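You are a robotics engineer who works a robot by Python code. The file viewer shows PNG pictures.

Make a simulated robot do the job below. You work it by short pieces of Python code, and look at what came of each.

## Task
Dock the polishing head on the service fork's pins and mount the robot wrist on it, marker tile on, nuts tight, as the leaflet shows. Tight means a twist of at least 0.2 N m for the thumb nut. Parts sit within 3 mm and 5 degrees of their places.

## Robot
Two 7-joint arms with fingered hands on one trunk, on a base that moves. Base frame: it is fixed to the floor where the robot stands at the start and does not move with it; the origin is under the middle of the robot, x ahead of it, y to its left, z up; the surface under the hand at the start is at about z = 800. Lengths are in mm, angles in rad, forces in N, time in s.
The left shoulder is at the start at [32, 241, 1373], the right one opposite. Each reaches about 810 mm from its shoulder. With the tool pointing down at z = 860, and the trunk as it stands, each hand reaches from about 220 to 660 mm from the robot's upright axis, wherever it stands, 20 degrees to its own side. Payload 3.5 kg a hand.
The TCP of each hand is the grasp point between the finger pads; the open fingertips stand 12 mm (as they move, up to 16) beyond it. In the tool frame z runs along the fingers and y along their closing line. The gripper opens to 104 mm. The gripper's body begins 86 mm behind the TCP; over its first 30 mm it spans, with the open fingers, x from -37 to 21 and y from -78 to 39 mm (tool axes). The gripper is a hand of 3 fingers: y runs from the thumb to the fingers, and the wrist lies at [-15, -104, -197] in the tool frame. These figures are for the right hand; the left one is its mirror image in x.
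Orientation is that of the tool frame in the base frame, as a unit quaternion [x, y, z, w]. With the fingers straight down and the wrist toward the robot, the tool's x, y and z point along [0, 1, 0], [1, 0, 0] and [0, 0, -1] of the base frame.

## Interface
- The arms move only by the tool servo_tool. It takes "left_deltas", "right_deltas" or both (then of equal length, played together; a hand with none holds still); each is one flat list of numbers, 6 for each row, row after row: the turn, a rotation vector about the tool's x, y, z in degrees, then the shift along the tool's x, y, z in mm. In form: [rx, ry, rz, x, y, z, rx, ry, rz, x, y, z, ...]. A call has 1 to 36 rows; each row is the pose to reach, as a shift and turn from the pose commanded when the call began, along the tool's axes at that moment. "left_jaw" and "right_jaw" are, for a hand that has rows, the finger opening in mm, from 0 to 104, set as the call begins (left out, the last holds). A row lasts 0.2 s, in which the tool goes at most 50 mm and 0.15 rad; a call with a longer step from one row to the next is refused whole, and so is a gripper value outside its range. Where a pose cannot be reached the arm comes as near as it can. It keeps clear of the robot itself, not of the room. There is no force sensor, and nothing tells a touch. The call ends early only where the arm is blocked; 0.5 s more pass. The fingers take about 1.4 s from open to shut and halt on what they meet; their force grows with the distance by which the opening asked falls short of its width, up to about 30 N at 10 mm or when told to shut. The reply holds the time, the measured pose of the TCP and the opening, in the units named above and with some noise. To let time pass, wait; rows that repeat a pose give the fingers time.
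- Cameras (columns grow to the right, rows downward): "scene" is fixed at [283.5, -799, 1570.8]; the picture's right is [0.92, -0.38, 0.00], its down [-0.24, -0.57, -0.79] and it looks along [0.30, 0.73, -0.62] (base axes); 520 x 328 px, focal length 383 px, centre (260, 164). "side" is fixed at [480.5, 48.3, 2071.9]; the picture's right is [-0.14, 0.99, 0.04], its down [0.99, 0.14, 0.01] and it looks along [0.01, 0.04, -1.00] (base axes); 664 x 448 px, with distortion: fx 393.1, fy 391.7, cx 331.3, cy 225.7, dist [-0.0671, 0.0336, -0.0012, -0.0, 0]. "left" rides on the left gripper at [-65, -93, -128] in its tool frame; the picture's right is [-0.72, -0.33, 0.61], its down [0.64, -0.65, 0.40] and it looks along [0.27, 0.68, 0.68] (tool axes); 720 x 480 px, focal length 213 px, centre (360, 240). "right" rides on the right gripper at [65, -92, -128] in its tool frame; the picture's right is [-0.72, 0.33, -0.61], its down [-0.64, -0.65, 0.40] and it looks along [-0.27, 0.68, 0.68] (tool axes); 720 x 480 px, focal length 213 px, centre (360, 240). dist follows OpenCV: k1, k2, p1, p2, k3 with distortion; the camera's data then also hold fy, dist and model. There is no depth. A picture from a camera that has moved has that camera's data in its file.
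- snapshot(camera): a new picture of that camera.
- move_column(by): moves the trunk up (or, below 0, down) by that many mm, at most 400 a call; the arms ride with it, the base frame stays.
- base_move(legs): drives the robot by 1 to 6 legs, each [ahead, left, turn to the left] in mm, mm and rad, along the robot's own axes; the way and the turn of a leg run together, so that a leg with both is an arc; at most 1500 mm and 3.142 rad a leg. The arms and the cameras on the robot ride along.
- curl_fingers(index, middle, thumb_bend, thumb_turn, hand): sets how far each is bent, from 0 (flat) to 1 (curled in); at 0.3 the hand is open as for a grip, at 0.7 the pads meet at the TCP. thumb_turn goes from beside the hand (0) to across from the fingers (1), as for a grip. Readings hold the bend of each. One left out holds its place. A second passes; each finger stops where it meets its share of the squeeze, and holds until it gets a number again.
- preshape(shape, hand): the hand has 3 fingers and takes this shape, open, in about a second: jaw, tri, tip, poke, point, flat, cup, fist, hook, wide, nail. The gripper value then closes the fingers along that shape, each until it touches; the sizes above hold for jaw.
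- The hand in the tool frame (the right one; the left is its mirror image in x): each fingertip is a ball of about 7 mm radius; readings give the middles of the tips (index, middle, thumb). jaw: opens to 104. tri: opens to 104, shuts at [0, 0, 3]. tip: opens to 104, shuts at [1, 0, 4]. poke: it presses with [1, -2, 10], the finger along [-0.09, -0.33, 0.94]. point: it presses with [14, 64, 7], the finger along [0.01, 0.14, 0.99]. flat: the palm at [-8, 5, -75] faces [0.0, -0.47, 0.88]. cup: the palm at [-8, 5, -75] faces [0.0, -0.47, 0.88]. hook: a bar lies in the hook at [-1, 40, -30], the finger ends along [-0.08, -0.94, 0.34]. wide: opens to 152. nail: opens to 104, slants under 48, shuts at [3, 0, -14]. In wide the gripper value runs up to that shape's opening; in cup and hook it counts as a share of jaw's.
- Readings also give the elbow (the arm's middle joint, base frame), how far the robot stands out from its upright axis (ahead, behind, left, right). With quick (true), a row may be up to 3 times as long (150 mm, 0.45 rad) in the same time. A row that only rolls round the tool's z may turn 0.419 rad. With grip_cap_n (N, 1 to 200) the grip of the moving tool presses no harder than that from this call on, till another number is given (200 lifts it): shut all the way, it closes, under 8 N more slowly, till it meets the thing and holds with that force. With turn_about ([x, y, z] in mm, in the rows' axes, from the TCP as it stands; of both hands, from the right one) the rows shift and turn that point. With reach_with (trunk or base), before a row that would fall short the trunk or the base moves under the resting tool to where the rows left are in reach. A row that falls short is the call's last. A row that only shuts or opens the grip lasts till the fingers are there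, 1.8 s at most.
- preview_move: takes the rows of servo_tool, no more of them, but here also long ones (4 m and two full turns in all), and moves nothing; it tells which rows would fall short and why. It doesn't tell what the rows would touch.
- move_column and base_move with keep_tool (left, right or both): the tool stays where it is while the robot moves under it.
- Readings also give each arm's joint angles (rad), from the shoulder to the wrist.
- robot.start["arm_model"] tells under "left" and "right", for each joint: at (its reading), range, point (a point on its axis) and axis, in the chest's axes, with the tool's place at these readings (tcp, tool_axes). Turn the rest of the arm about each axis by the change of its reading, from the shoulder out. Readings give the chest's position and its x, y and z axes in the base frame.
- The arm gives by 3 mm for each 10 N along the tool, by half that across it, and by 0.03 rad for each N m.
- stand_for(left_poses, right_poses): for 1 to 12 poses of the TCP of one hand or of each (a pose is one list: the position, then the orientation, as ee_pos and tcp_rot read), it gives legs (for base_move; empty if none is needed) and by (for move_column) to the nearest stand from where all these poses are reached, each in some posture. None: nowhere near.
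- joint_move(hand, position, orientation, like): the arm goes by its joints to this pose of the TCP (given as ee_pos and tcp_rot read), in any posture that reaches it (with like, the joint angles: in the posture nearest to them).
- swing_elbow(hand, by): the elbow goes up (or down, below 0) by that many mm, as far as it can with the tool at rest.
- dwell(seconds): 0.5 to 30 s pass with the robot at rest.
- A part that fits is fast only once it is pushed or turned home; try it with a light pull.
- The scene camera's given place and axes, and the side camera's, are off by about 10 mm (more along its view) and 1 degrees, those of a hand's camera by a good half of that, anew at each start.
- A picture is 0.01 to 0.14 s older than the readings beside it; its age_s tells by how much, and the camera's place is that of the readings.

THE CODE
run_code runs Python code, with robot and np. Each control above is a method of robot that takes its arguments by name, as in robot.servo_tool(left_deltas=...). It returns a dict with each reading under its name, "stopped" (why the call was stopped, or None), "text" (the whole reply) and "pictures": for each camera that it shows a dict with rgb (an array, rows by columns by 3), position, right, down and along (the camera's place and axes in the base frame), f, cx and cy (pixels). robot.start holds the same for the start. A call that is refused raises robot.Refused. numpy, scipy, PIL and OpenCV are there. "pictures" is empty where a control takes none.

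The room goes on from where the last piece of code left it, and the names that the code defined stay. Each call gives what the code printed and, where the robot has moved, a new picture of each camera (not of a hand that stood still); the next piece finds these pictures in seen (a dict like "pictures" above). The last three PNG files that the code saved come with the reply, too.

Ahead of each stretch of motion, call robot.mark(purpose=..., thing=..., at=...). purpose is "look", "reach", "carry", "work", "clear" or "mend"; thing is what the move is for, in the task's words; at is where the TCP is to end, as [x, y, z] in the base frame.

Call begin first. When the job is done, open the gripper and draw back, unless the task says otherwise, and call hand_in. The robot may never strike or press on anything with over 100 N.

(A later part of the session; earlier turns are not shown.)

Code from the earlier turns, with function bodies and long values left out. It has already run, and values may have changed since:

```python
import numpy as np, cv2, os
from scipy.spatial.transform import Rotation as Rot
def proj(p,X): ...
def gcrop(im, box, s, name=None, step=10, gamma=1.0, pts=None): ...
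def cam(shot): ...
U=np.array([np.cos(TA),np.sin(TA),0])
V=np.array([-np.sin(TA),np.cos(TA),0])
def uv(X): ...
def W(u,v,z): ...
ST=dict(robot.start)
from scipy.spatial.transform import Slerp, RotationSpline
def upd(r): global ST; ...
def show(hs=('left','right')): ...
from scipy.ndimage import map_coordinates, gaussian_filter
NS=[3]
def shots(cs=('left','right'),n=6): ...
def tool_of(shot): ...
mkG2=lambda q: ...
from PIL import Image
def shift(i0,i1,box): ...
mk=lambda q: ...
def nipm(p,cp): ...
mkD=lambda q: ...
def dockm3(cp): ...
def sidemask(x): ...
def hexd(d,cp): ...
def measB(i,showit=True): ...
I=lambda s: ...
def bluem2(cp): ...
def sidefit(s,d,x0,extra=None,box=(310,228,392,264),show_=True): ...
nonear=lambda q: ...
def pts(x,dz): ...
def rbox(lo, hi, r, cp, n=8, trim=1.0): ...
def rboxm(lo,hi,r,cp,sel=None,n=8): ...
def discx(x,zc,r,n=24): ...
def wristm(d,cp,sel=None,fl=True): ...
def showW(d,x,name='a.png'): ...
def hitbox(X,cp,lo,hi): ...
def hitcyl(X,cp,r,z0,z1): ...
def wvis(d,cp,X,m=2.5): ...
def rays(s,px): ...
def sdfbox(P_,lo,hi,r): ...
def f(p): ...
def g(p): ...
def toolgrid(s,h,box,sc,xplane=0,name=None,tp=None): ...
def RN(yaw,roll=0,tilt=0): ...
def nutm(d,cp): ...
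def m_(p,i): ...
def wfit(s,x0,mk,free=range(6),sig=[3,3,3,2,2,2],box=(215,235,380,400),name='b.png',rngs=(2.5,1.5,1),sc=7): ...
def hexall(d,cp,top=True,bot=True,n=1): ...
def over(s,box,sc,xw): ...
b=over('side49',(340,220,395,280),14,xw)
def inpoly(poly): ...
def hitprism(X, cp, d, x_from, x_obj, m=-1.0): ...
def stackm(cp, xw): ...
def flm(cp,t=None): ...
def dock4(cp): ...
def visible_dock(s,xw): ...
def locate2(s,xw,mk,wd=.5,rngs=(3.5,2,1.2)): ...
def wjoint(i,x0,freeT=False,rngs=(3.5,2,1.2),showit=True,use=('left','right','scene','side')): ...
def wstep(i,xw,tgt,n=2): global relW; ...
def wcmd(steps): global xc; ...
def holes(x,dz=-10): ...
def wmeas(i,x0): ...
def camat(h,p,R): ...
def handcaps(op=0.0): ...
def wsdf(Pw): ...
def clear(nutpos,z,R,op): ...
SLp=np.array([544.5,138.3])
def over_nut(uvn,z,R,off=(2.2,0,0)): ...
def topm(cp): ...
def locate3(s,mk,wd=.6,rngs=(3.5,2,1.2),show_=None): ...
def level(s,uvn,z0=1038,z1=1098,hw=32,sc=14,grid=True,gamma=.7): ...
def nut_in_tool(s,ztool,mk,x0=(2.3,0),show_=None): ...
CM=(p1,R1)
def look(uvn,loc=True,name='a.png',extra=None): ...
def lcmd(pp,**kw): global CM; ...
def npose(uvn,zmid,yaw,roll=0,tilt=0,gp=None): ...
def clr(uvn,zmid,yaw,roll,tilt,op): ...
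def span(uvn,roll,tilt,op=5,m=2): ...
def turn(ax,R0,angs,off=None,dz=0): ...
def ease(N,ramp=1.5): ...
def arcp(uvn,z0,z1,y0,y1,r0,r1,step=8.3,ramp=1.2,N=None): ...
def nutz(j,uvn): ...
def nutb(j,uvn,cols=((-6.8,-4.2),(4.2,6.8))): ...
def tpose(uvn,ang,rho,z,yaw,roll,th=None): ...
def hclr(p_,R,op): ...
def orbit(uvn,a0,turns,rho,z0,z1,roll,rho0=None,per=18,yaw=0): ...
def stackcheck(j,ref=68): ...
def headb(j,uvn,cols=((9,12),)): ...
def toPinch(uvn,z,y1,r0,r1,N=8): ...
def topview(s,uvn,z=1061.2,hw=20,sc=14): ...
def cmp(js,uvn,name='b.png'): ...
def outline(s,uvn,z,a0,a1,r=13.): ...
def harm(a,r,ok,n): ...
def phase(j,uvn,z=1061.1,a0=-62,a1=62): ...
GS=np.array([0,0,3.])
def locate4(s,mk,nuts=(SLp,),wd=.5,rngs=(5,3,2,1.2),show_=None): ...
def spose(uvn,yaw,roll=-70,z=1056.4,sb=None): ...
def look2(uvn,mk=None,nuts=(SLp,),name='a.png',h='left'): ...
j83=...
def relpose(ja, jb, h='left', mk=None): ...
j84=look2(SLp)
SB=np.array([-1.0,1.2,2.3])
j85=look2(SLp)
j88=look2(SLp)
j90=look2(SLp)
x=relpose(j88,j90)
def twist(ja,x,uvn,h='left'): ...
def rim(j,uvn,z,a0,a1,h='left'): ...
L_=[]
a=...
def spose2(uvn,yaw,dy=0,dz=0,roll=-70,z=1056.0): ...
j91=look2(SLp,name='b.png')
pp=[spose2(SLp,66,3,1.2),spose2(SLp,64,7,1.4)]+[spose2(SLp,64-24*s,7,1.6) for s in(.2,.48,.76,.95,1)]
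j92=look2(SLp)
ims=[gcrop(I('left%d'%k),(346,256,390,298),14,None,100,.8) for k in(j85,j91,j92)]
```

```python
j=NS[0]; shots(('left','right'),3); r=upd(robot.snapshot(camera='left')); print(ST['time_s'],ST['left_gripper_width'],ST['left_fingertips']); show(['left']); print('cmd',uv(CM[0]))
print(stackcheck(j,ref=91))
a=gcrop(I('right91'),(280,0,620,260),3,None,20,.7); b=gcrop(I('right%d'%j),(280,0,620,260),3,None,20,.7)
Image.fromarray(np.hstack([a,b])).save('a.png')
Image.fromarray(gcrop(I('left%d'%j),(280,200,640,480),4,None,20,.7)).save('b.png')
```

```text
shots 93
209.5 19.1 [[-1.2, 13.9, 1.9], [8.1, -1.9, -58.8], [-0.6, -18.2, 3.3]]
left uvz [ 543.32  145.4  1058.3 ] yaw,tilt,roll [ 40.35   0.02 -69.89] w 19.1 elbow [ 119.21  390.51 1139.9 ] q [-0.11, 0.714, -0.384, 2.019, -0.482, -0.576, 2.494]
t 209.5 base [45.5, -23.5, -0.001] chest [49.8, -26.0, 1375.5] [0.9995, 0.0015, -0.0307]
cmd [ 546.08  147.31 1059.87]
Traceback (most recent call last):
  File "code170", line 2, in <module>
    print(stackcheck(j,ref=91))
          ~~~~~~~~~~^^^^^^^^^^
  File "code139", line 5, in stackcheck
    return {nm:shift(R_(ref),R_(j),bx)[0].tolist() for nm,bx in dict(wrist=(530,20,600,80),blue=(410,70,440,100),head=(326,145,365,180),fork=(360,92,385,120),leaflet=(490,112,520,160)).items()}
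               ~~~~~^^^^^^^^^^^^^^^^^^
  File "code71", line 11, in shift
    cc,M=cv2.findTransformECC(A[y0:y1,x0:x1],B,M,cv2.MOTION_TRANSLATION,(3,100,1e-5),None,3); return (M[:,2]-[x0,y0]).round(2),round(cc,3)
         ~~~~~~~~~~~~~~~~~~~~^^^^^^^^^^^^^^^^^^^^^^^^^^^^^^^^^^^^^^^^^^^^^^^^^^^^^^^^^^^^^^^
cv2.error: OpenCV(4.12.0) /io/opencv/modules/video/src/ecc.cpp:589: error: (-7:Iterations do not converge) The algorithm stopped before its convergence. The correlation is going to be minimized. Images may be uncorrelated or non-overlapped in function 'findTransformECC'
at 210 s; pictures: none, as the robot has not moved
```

```python
a=gcrop(I('right91'),(280,0,620,260),3,None,20,.7); b=gcrop(I('right%d'%j),(280,0,620,260),3,None,20,.7)
Image.fromarray(np.hstack([a,b])).save('a.png')
Image.fromarray(gcrop(I('left%d'%j),(280,200,640,480),4,None,20,.7)).save('b.png')
r=upd(robot.snapshot(camera='scene')); Image.fromarray(gcrop(r['pictures']['scene']['rgb'],(150,40,300,190),7,None,20,.8)).save('c.png'); print(r['text'][:600])
```

```text
taken
at 210 s; pictures: b.png, c.png
```

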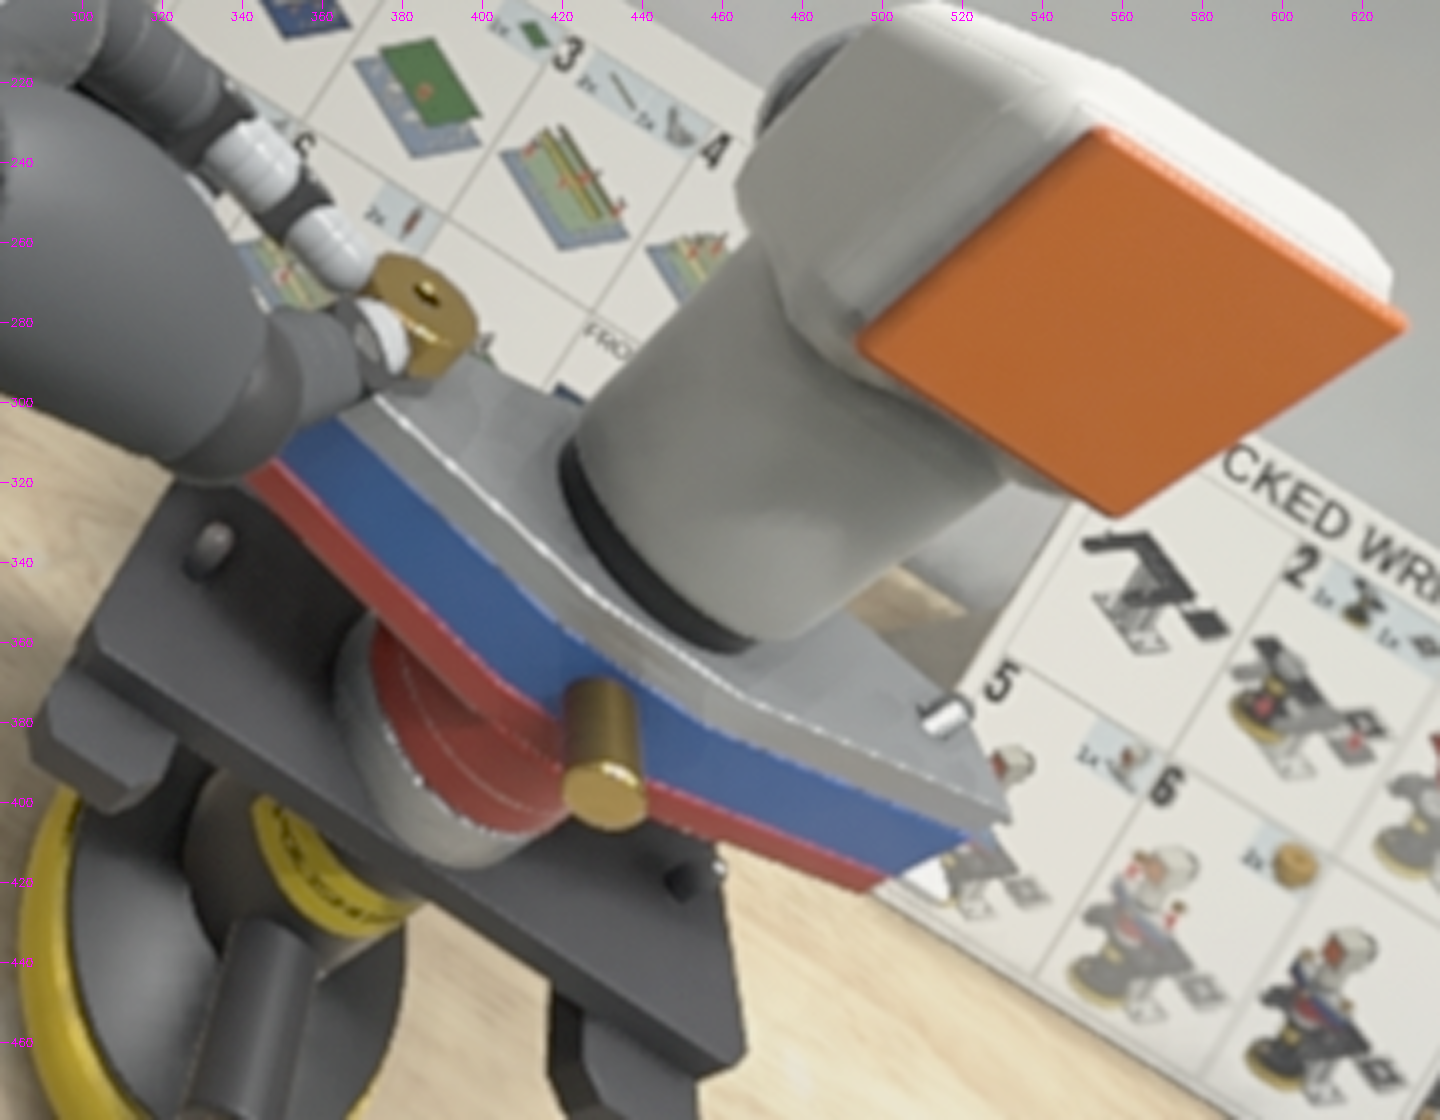

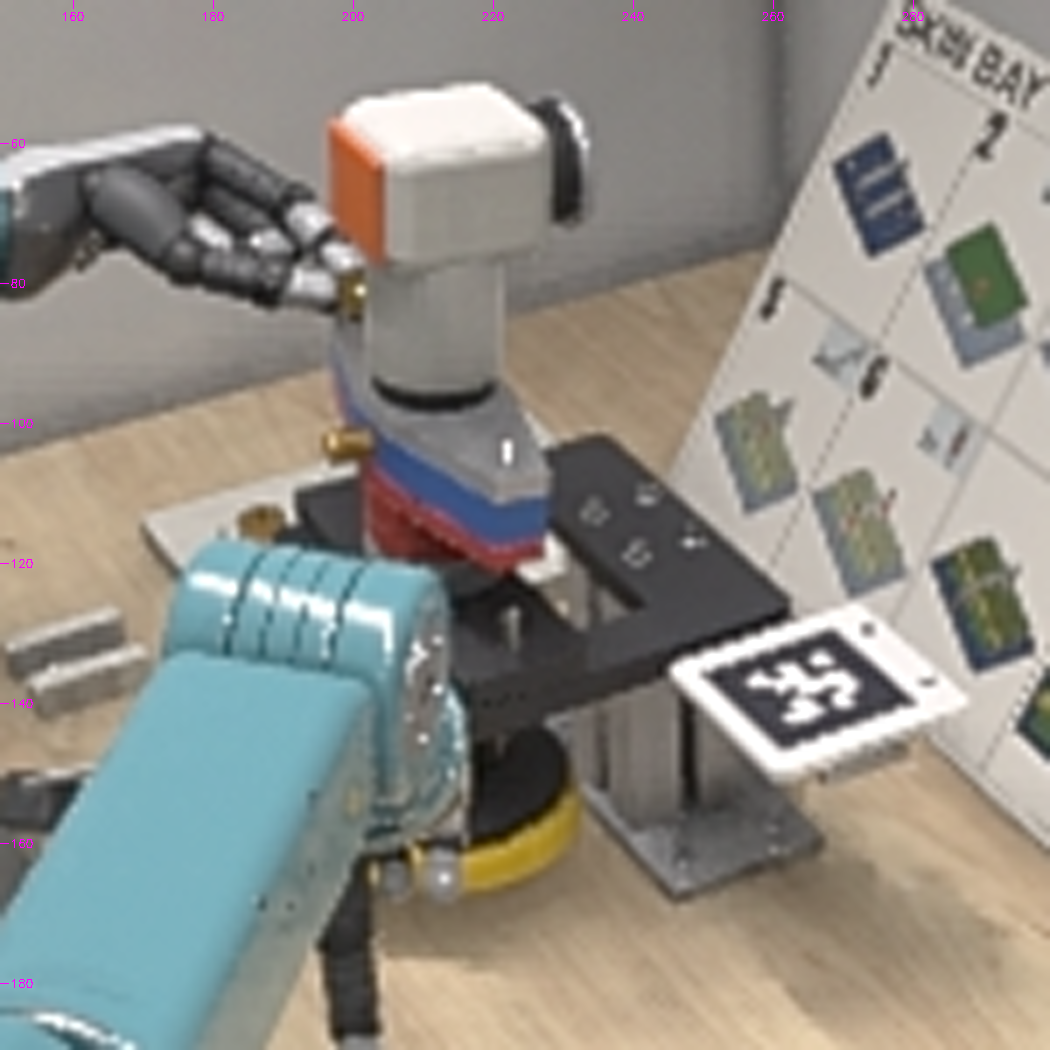

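```python
a=gcrop(I('right91'),(300,0,620,240),3,None,20,.7); b=gcrop(I('right93'),(300,0,620,240),3,None,20,.7)
Image.fromarray(np.hstack([a,b])).save('d.png'); print(j,a.shape)
```

```text
93 (720, 960, 3)
at 210 s; pictures: d.png
```

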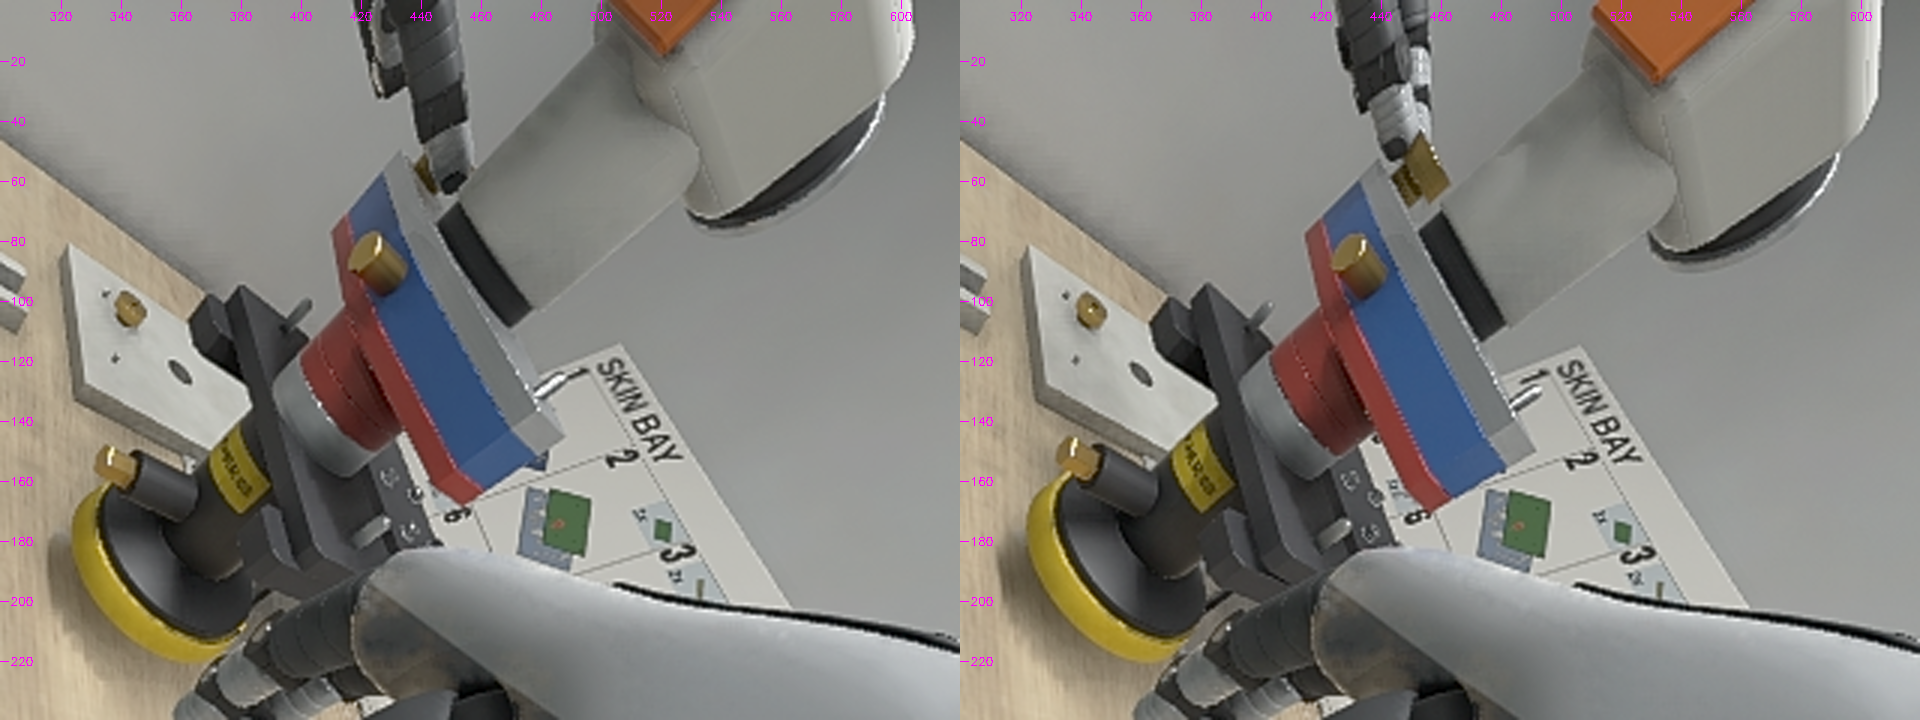

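```python
tg=CM[0]-U*15+V*5
robot.mark(purpose='mend',thing='polishing head: let it settle on the fork',at=[float(x) for x in tg])
r=lcmd([(CM[0]+(tg-CM[0])*s,CM[1]) for s in ease(8,1.5)]); print(ST['left_gripper_width'],ST['left_fingertips'])
j94=look2(SLp)
print(stackcheck(j94,ref=91))
a=gcrop(I('right91'),(300,0,620,240),3,None,20,.7); b=gcrop(I('right%d'%j94),(300,0,620,240),3,None,20,.7)
Image.fromarray(np.hstack([a,b])).save('d.png')
```

```text
15.3 [[-1.6, 12.4, 3.3], [9.1, -4.2, -51.2], [-0.4, -8.1, 0.5]]
shots 94
locate left94 [ 0.11  0.2  -0.25] [-2.12  0.8   0.77] n 275 med 0.39
tool [ 532.29  152.4  1057.95] [ 40.15  -0.05 -70.34] d pos [ 1.21  0.09 -1.93] d rot [-0.11 -0.36  0.15] nut in tool [-4.54  0.23 18.18] w 15.3 [[-1.6, 12.4, 3.3], [9.1, -4.2, -51.2], [-0.4, -8.1, 0.5]] t 212.2
{'wrist': [0.42, 0.54], 'blue': [0.17, 0.25], 'head': [0.13, 0.16], 'fork': [0.07, -0.01], 'leaflet': [0.08, -0.08]}
at 212 s; pictures: scene, left, side, c.png, a.png, d.png
```

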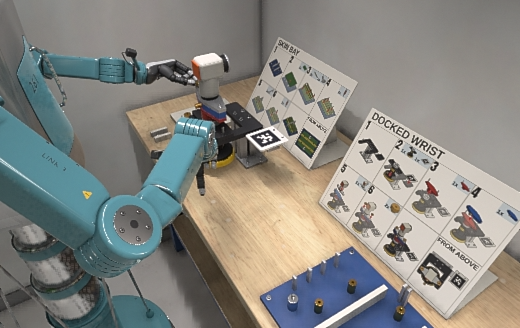

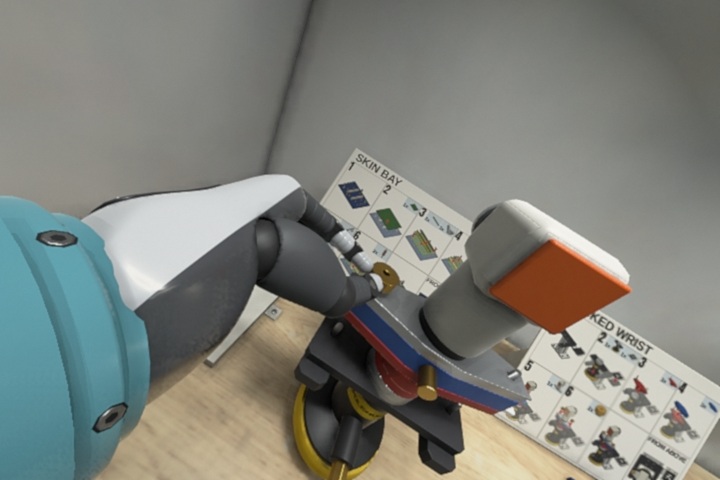

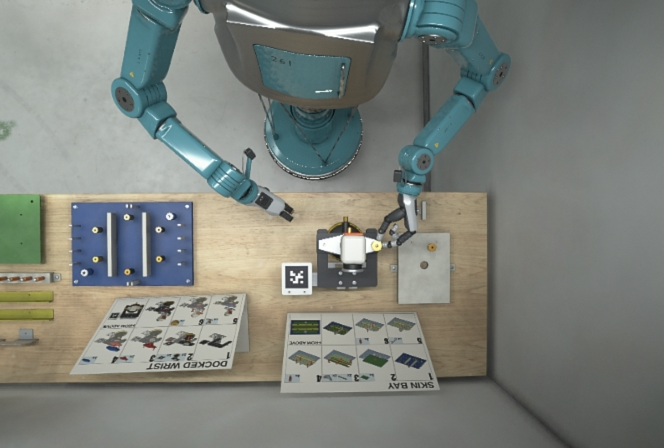

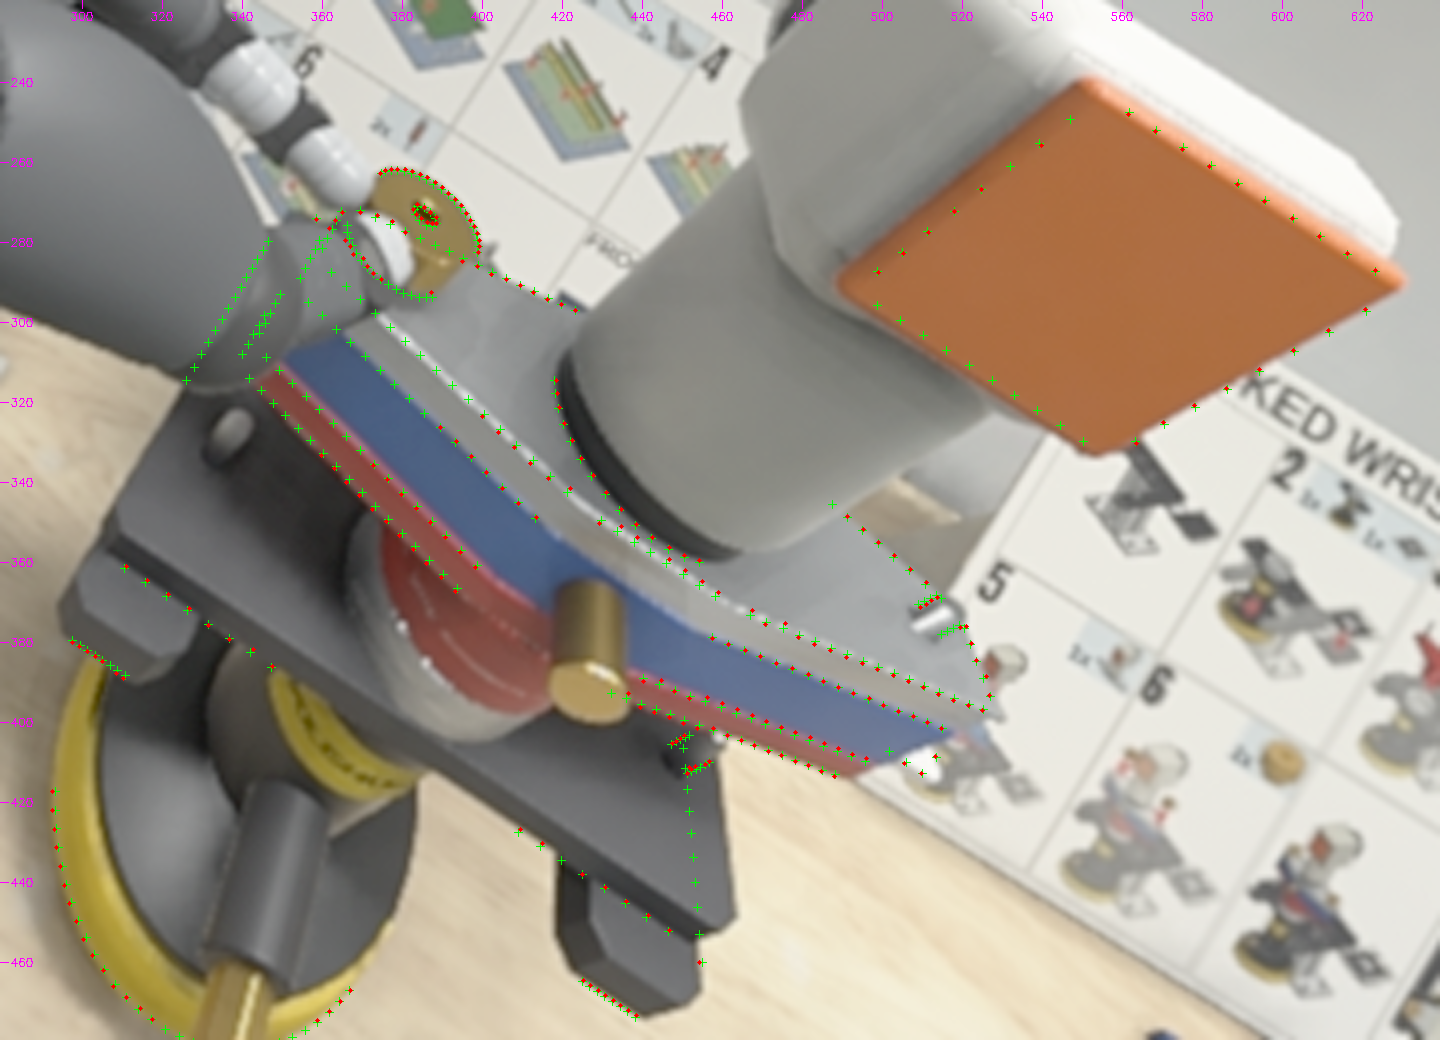

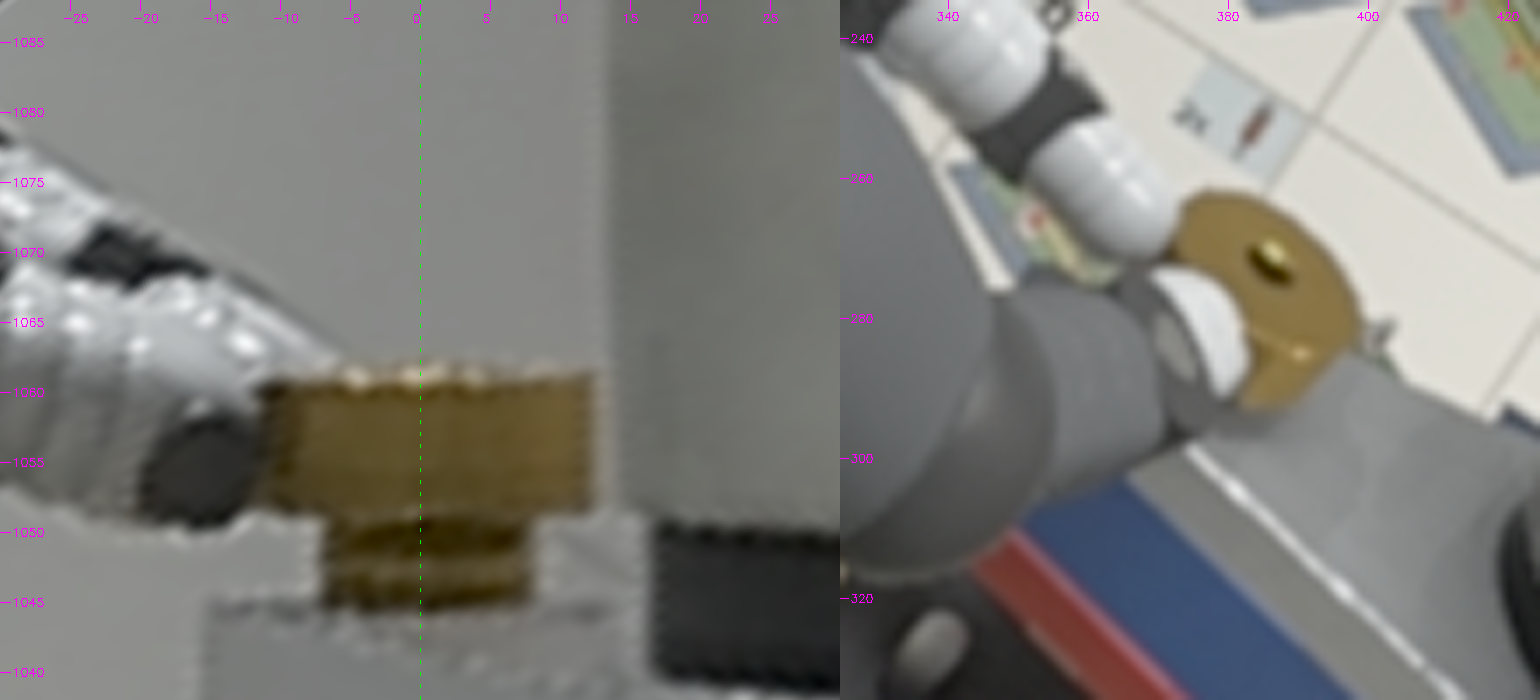

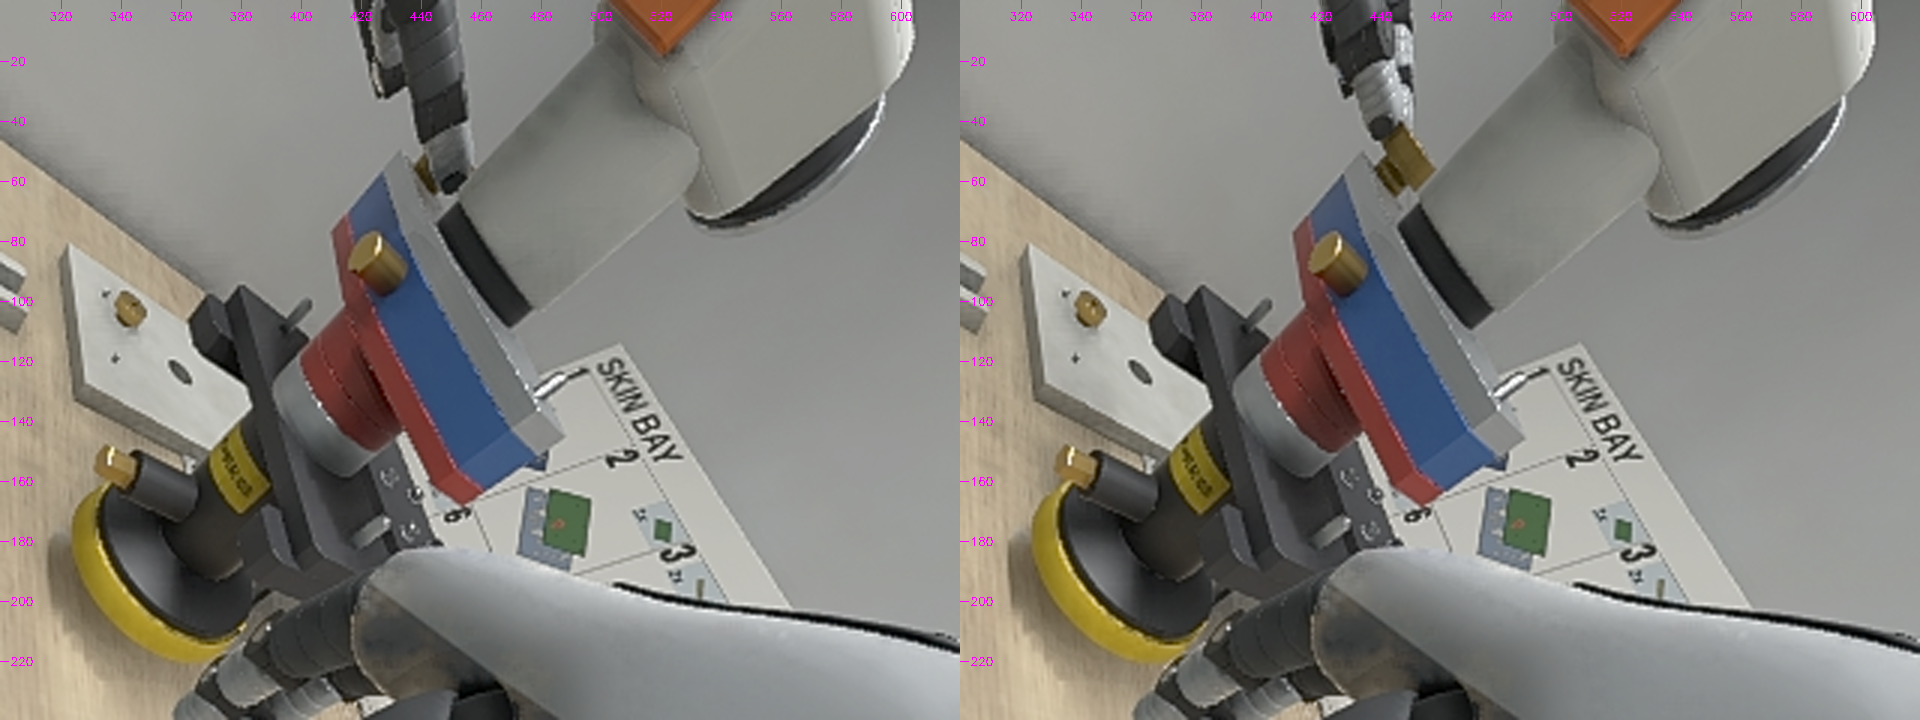

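```python
SB=np.array([-1.1,1.0,2.2])
pg,Rg_=spose2(SLp,44,0,-.5)
robot.mark(purpose='mend',thing='first thumb nut: tighten after the slip',at=[float(x) for x in spose2(SLp,18,0,-.5)[0]])
p0=CM; sl_=Slerp([0,1],Rot.from_matrix([p0[1],Rg_]))
r=lcmd([(p0[0]+(pg-p0[0])*s,sl_(s).as_matrix()) for s in(0,.08,.35,.7,.93,1)],left_jaw=38)
j95=look2(SLp); print(stackcheck(j95,ref=91)); print(phase(j95,SLp,a0=-50,a1=60),phase(j95,SLp,z=1051.2,a0=130,a1=250))
```

```text
shots 95
locate left95 [ 0.32  0.06 -0.48] [-1.18  1.59 -0.02] n 243 med 0.34
tool [ 541.34  141.27 1056.9 ] [ 44.25  -0.03 -70.59] d pos [-0.43  0.28 -2.16] d rot [-0.29 -0.52  0.25] nut in tool [-0.69  0.19  4.35] w 36.7 [[0.3, 26.3, 3.6], [9.5, -4.1, -48.5], [0.1, -26.5, 2.5]] t 214.6
{'wrist': [0.39, 0.61], 'blue': [0.13, 0.3], 'head': [0.07, 0.14], 'fork': [0.01, 0.02], 'leaflet': [-0.02, 0.01]}
(0.129, 28.1, 0.033) (0.076, 24.9, 0.053)
at 215 s; pictures: scene, left, side, c.png, a.png
```

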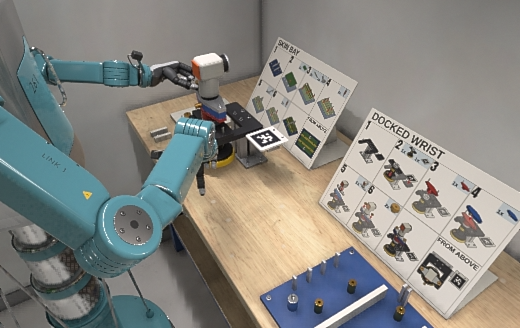

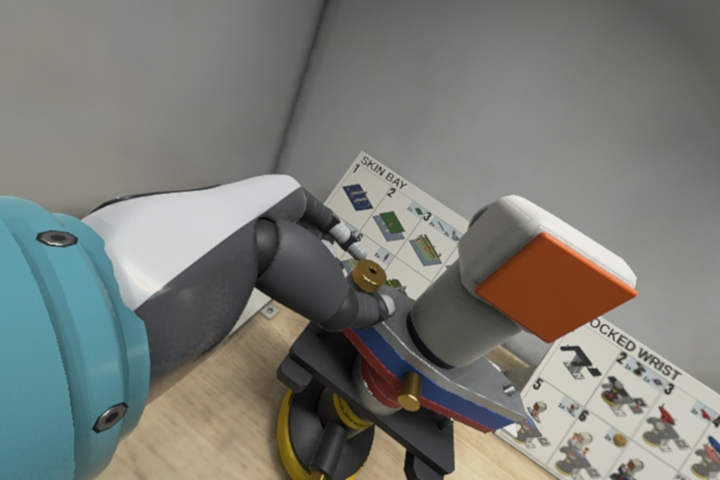

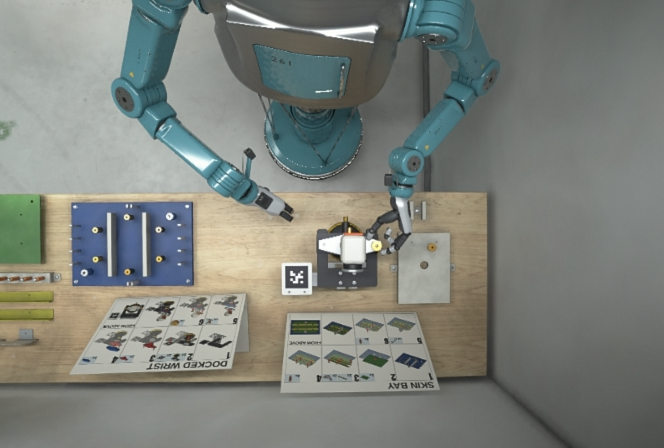

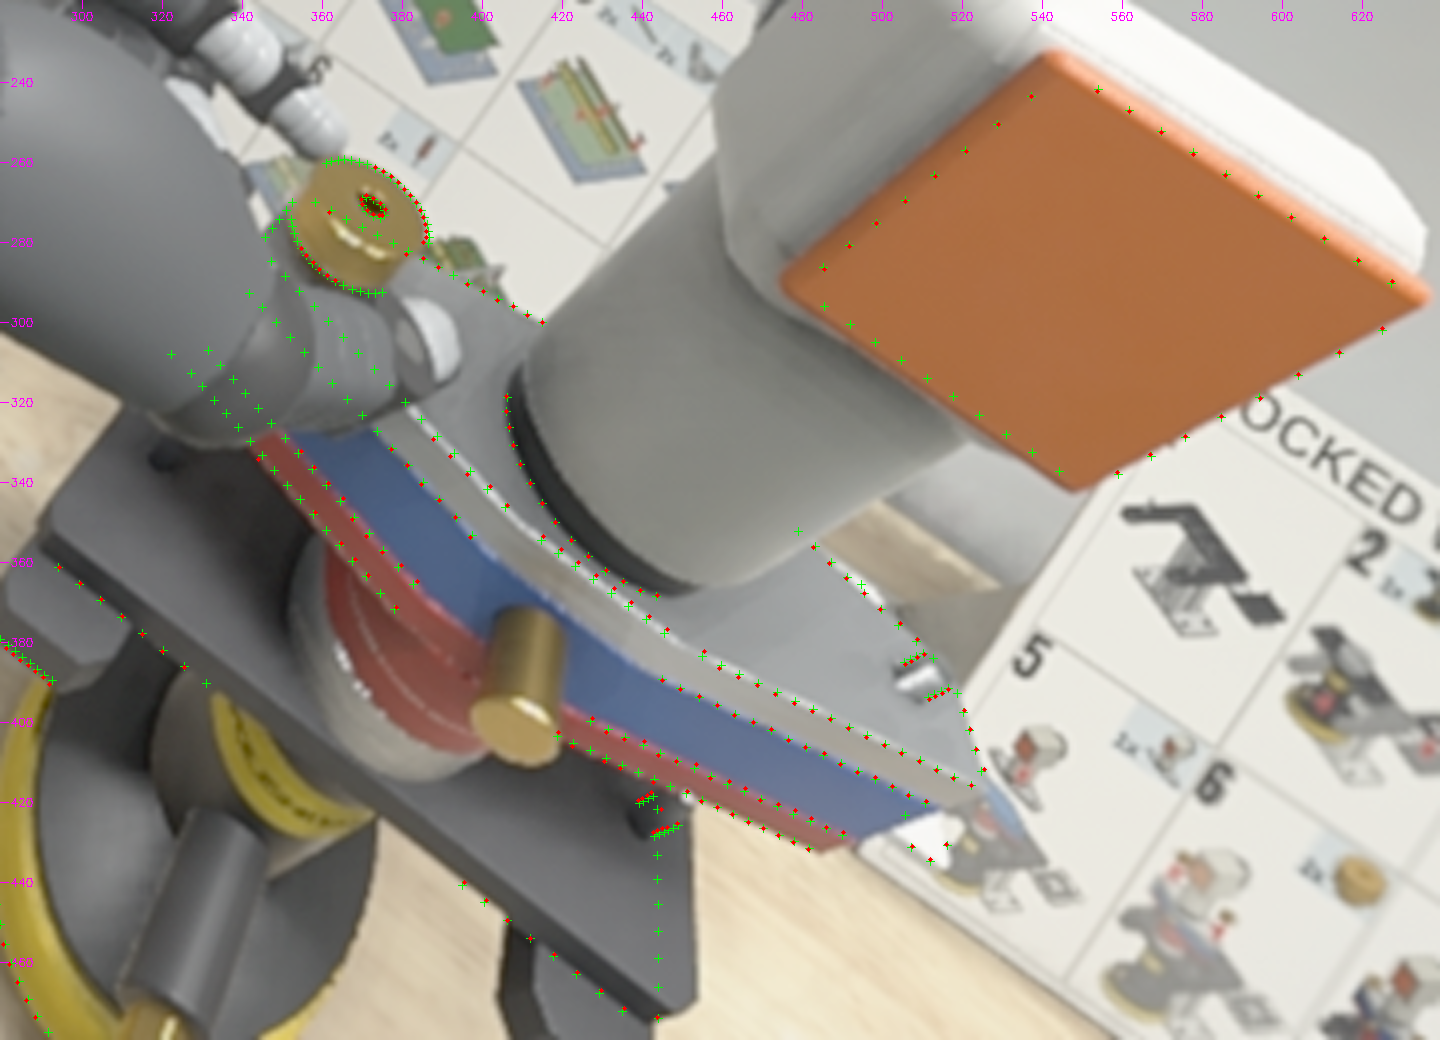

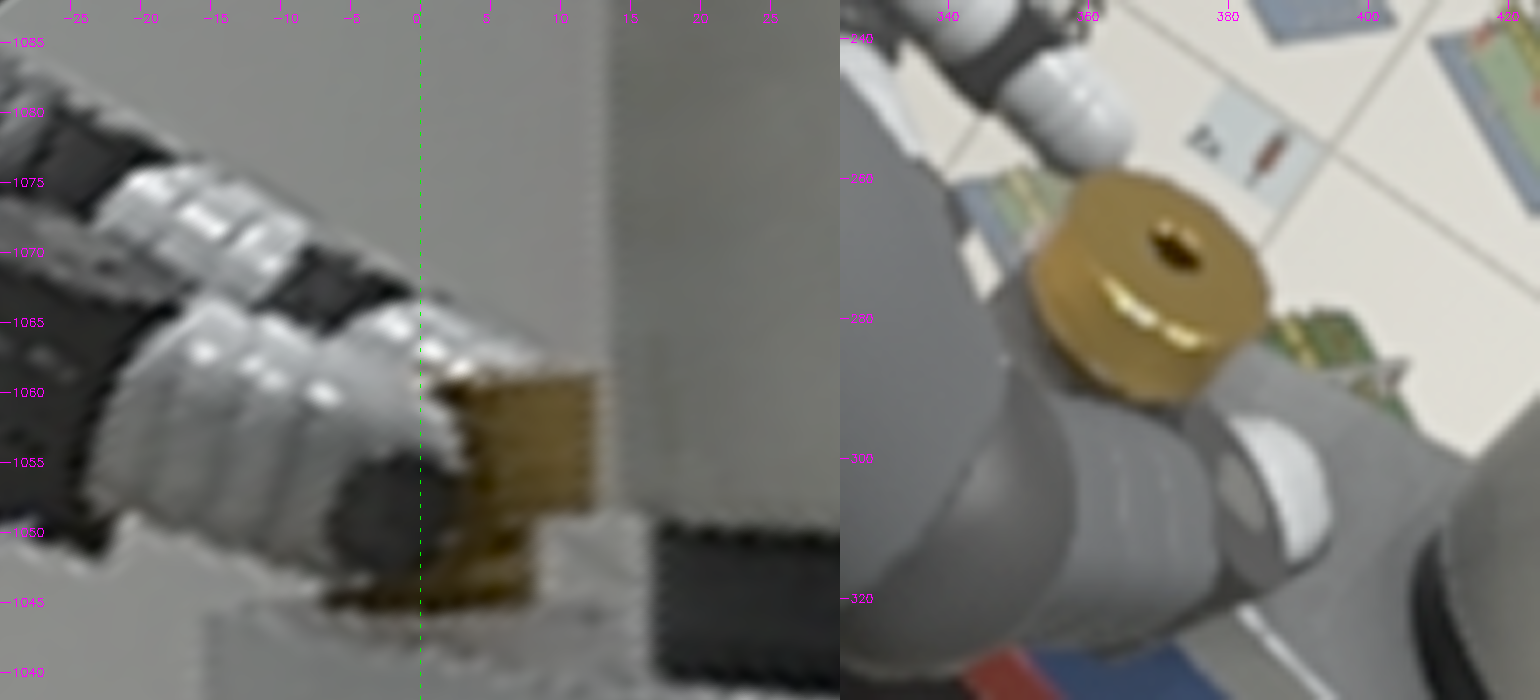

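```python
SB=np.array([-.3,.6,2.4])
r=lcmd([spose2(SLp,44,0,-1.3)]*2,left_jaw=0,grip_cap_n=200); print(ST['left_gripper_width'],ST['left_fingertips'],ST['time_s'])
j96=look2(SLp); print(stackcheck(j96,ref=95))
```

```text
19.5 [[-0.5, 20.4, 3.5], [7.2, -3.6, -48.5], [0.8, -19.2, 4.4]] 215.4
shots 96
locate left96 [ 0.15  0.13 -0.22] [-2.23  0.55  1.55] n 240 med 0.37
tool [ 543.6   139.65 1057.17] [ 44.1   -0.05 -70.39] d pos [ 0.51 -0.4  -1.81] d rot [-0.12 -0.4   0.1 ] nut in tool [ 0.47 -0.3   1.86] w 19.5 [[-0.5, 20.4, 3.5], [7.2, -3.6, -48.5], [0.8, -19.2, 4.4]] t 215.4
{'wrist': [-0.09, -0.05], 'blue': [0.12, -0.05], 'head': [0.06, 0.09], 'fork': [0.1, -0.0], 'leaflet': [0.01, 0.02]}
at 215 s; pictures: scene, left, side, c.png, a.png
```

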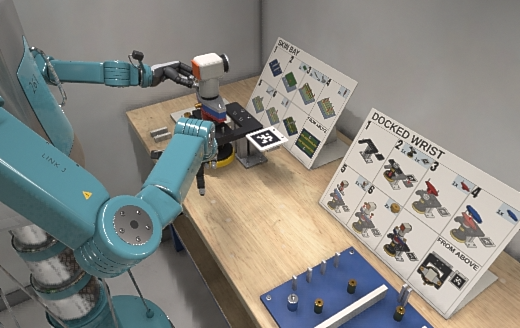

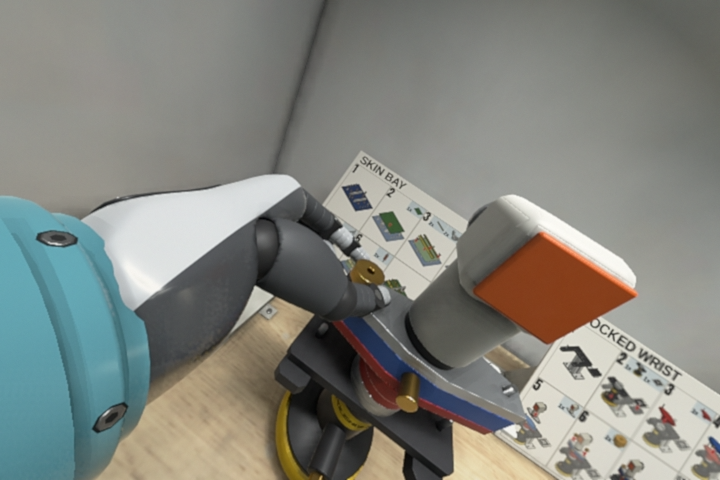

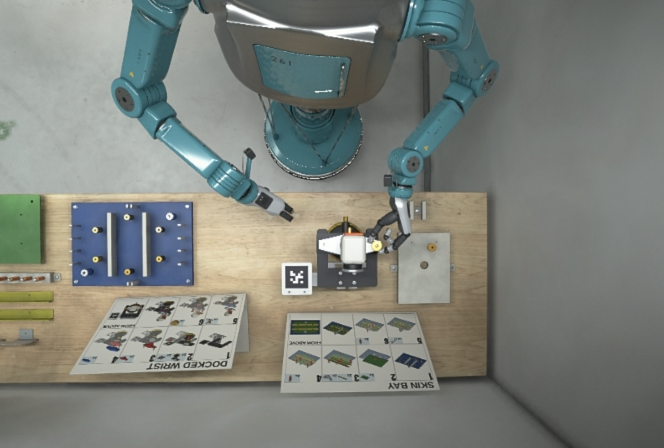

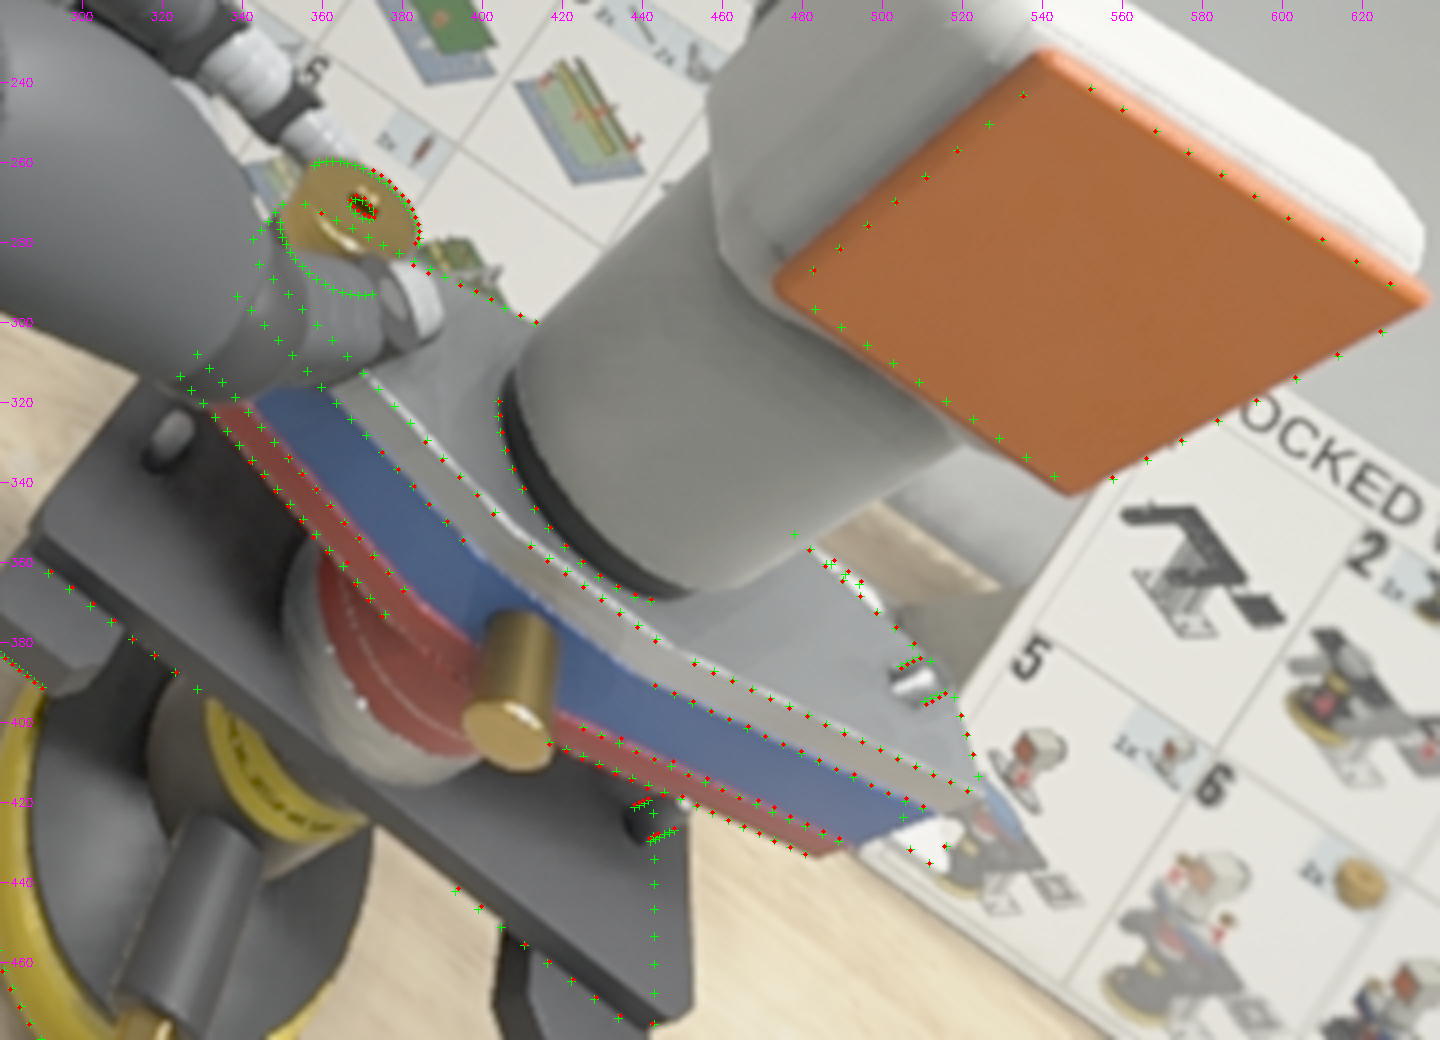

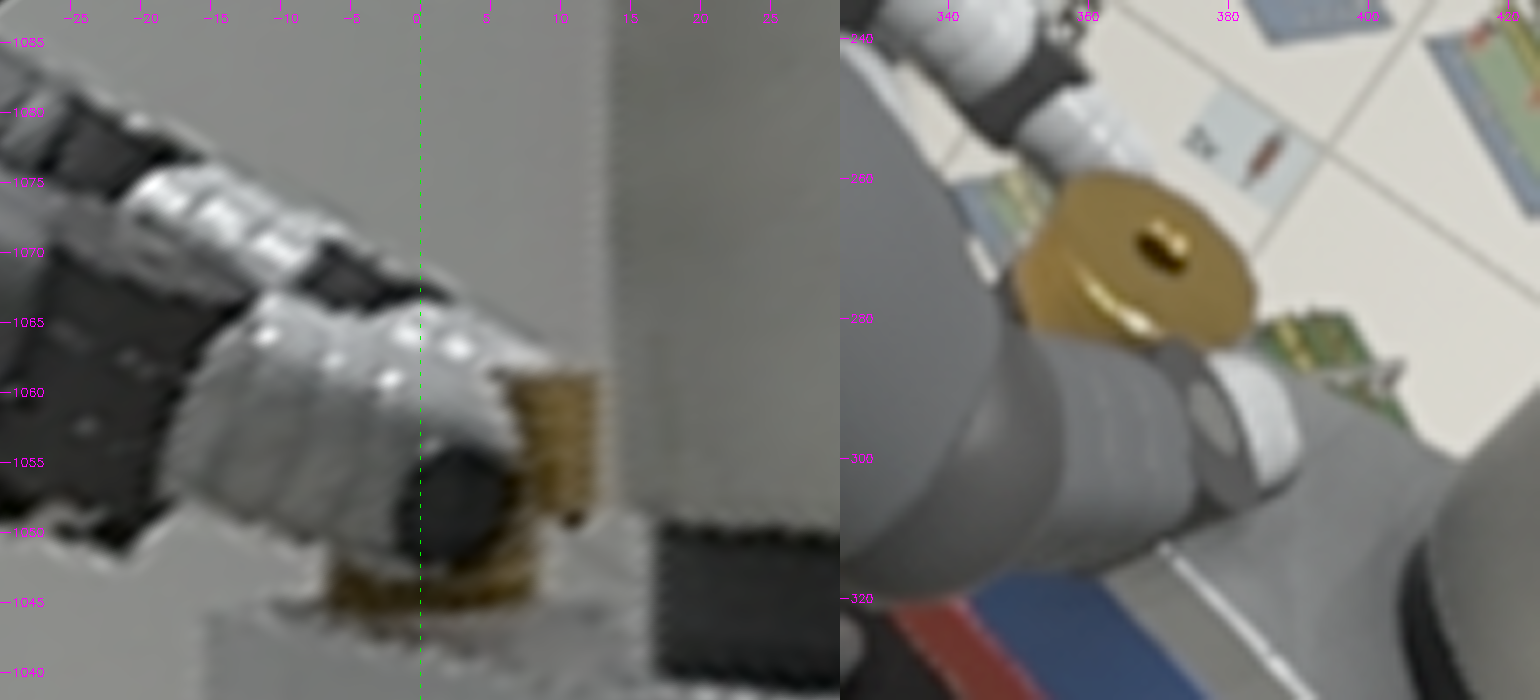

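```python
r=upd(robot.dwell(seconds=.9)); print(ST['left_gripper_width'],ST['left_fingertips'])
r=lcmd([spose2(SLp,44-16*s,0,-1.3+.6*s) for s in(.25,.65,.92,1)])
j97=look2(SLp); print(stackcheck(j97,ref=95))
r=lcmd([CM],left_jaw=38)
j98=look2(SLp,name='b.png'); twist(j97,relpose(j97,j98),SLp); print(stackcheck(j98,ref=95),stackcheck(j98,ref=68))
print(phase(j98,SLp,a0=-60,a1=40),phase(j98,SLp,z=1051.2,a0=115,a1=235))
```

```text
19.6 [[-0.3, 18.1, 4.2], [7.4, -4.0, -54.9], [0.9, -16.1, 2.1]]
shots 97
locate left97 [ 0.33  0.28 -0.32] [-2.81  1.8   0.29] n 239 med 0.36
tool [ 545.46  137.3  1056.66] [ 28.36  -0.06 -70.41] d pos [ 2.27 -3.51 -2.53] d rot [-0.23 -0.38  0.36] nut in tool [ 0.97 -0.37 -1.07] w 19.1 [[-0.1, 17.2, 3.5], [8.1, -1.7, -58.5], [-0.6, -15.9, 3.0]] t 217.4
{'wrist': [-0.69, -1.67], 'blue': [-0.45, -1.3], 'head': [-0.26, -0.55], 'fork': [-0.31, -0.72], 'leaflet': [-0.14, -0.48]}
shots 98
locate left98 [ 0.24  0.26 -0.35] [-2.15  2.15  0.66] n 249 med 0.31
tool [ 543.75  140.29 1056.33] [ 28.29   0.03 -70.32] d pos [ 0.56 -0.52 -2.85] d rot [-0.31 -0.11  0.29] nut in tool [-0.49 -0.28  2.06] w 38.7 [[0.3, 26.3, 4.6], [10.2, -3.8, -48.7], [0.0, -26.8, 3.2]] t 218.9
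rel 97 -> 98 rot deg [-0.05  0.29 -0.11] shift uvz [-1.42  2.38 -0.25] n 350 med 0.158
force on hand [ 5.7 -8.9  4.5] M tcp 0.061 twist about nut 0.059
{'wrist': [-0.19, -0.52], 'blue': [-0.01, -0.36], 'head': [-0.01, -0.05], 'fork': [-0.01, -0.16], 'leaflet': [0.01, -0.04]} {'wrist': [-0.46, -0.1], 'blue': [-0.29, 0.16], 'head': [-0.24, -0.06], 'fork': [-0.27, -0.18], 'leaflet': [-0.26, 0.02]}
(0.589, 22.7, 0.296) (0.084, 19.4, 0.08)
at 219 s; pictures: scene, left, side, a.png, c.png, b.png
```

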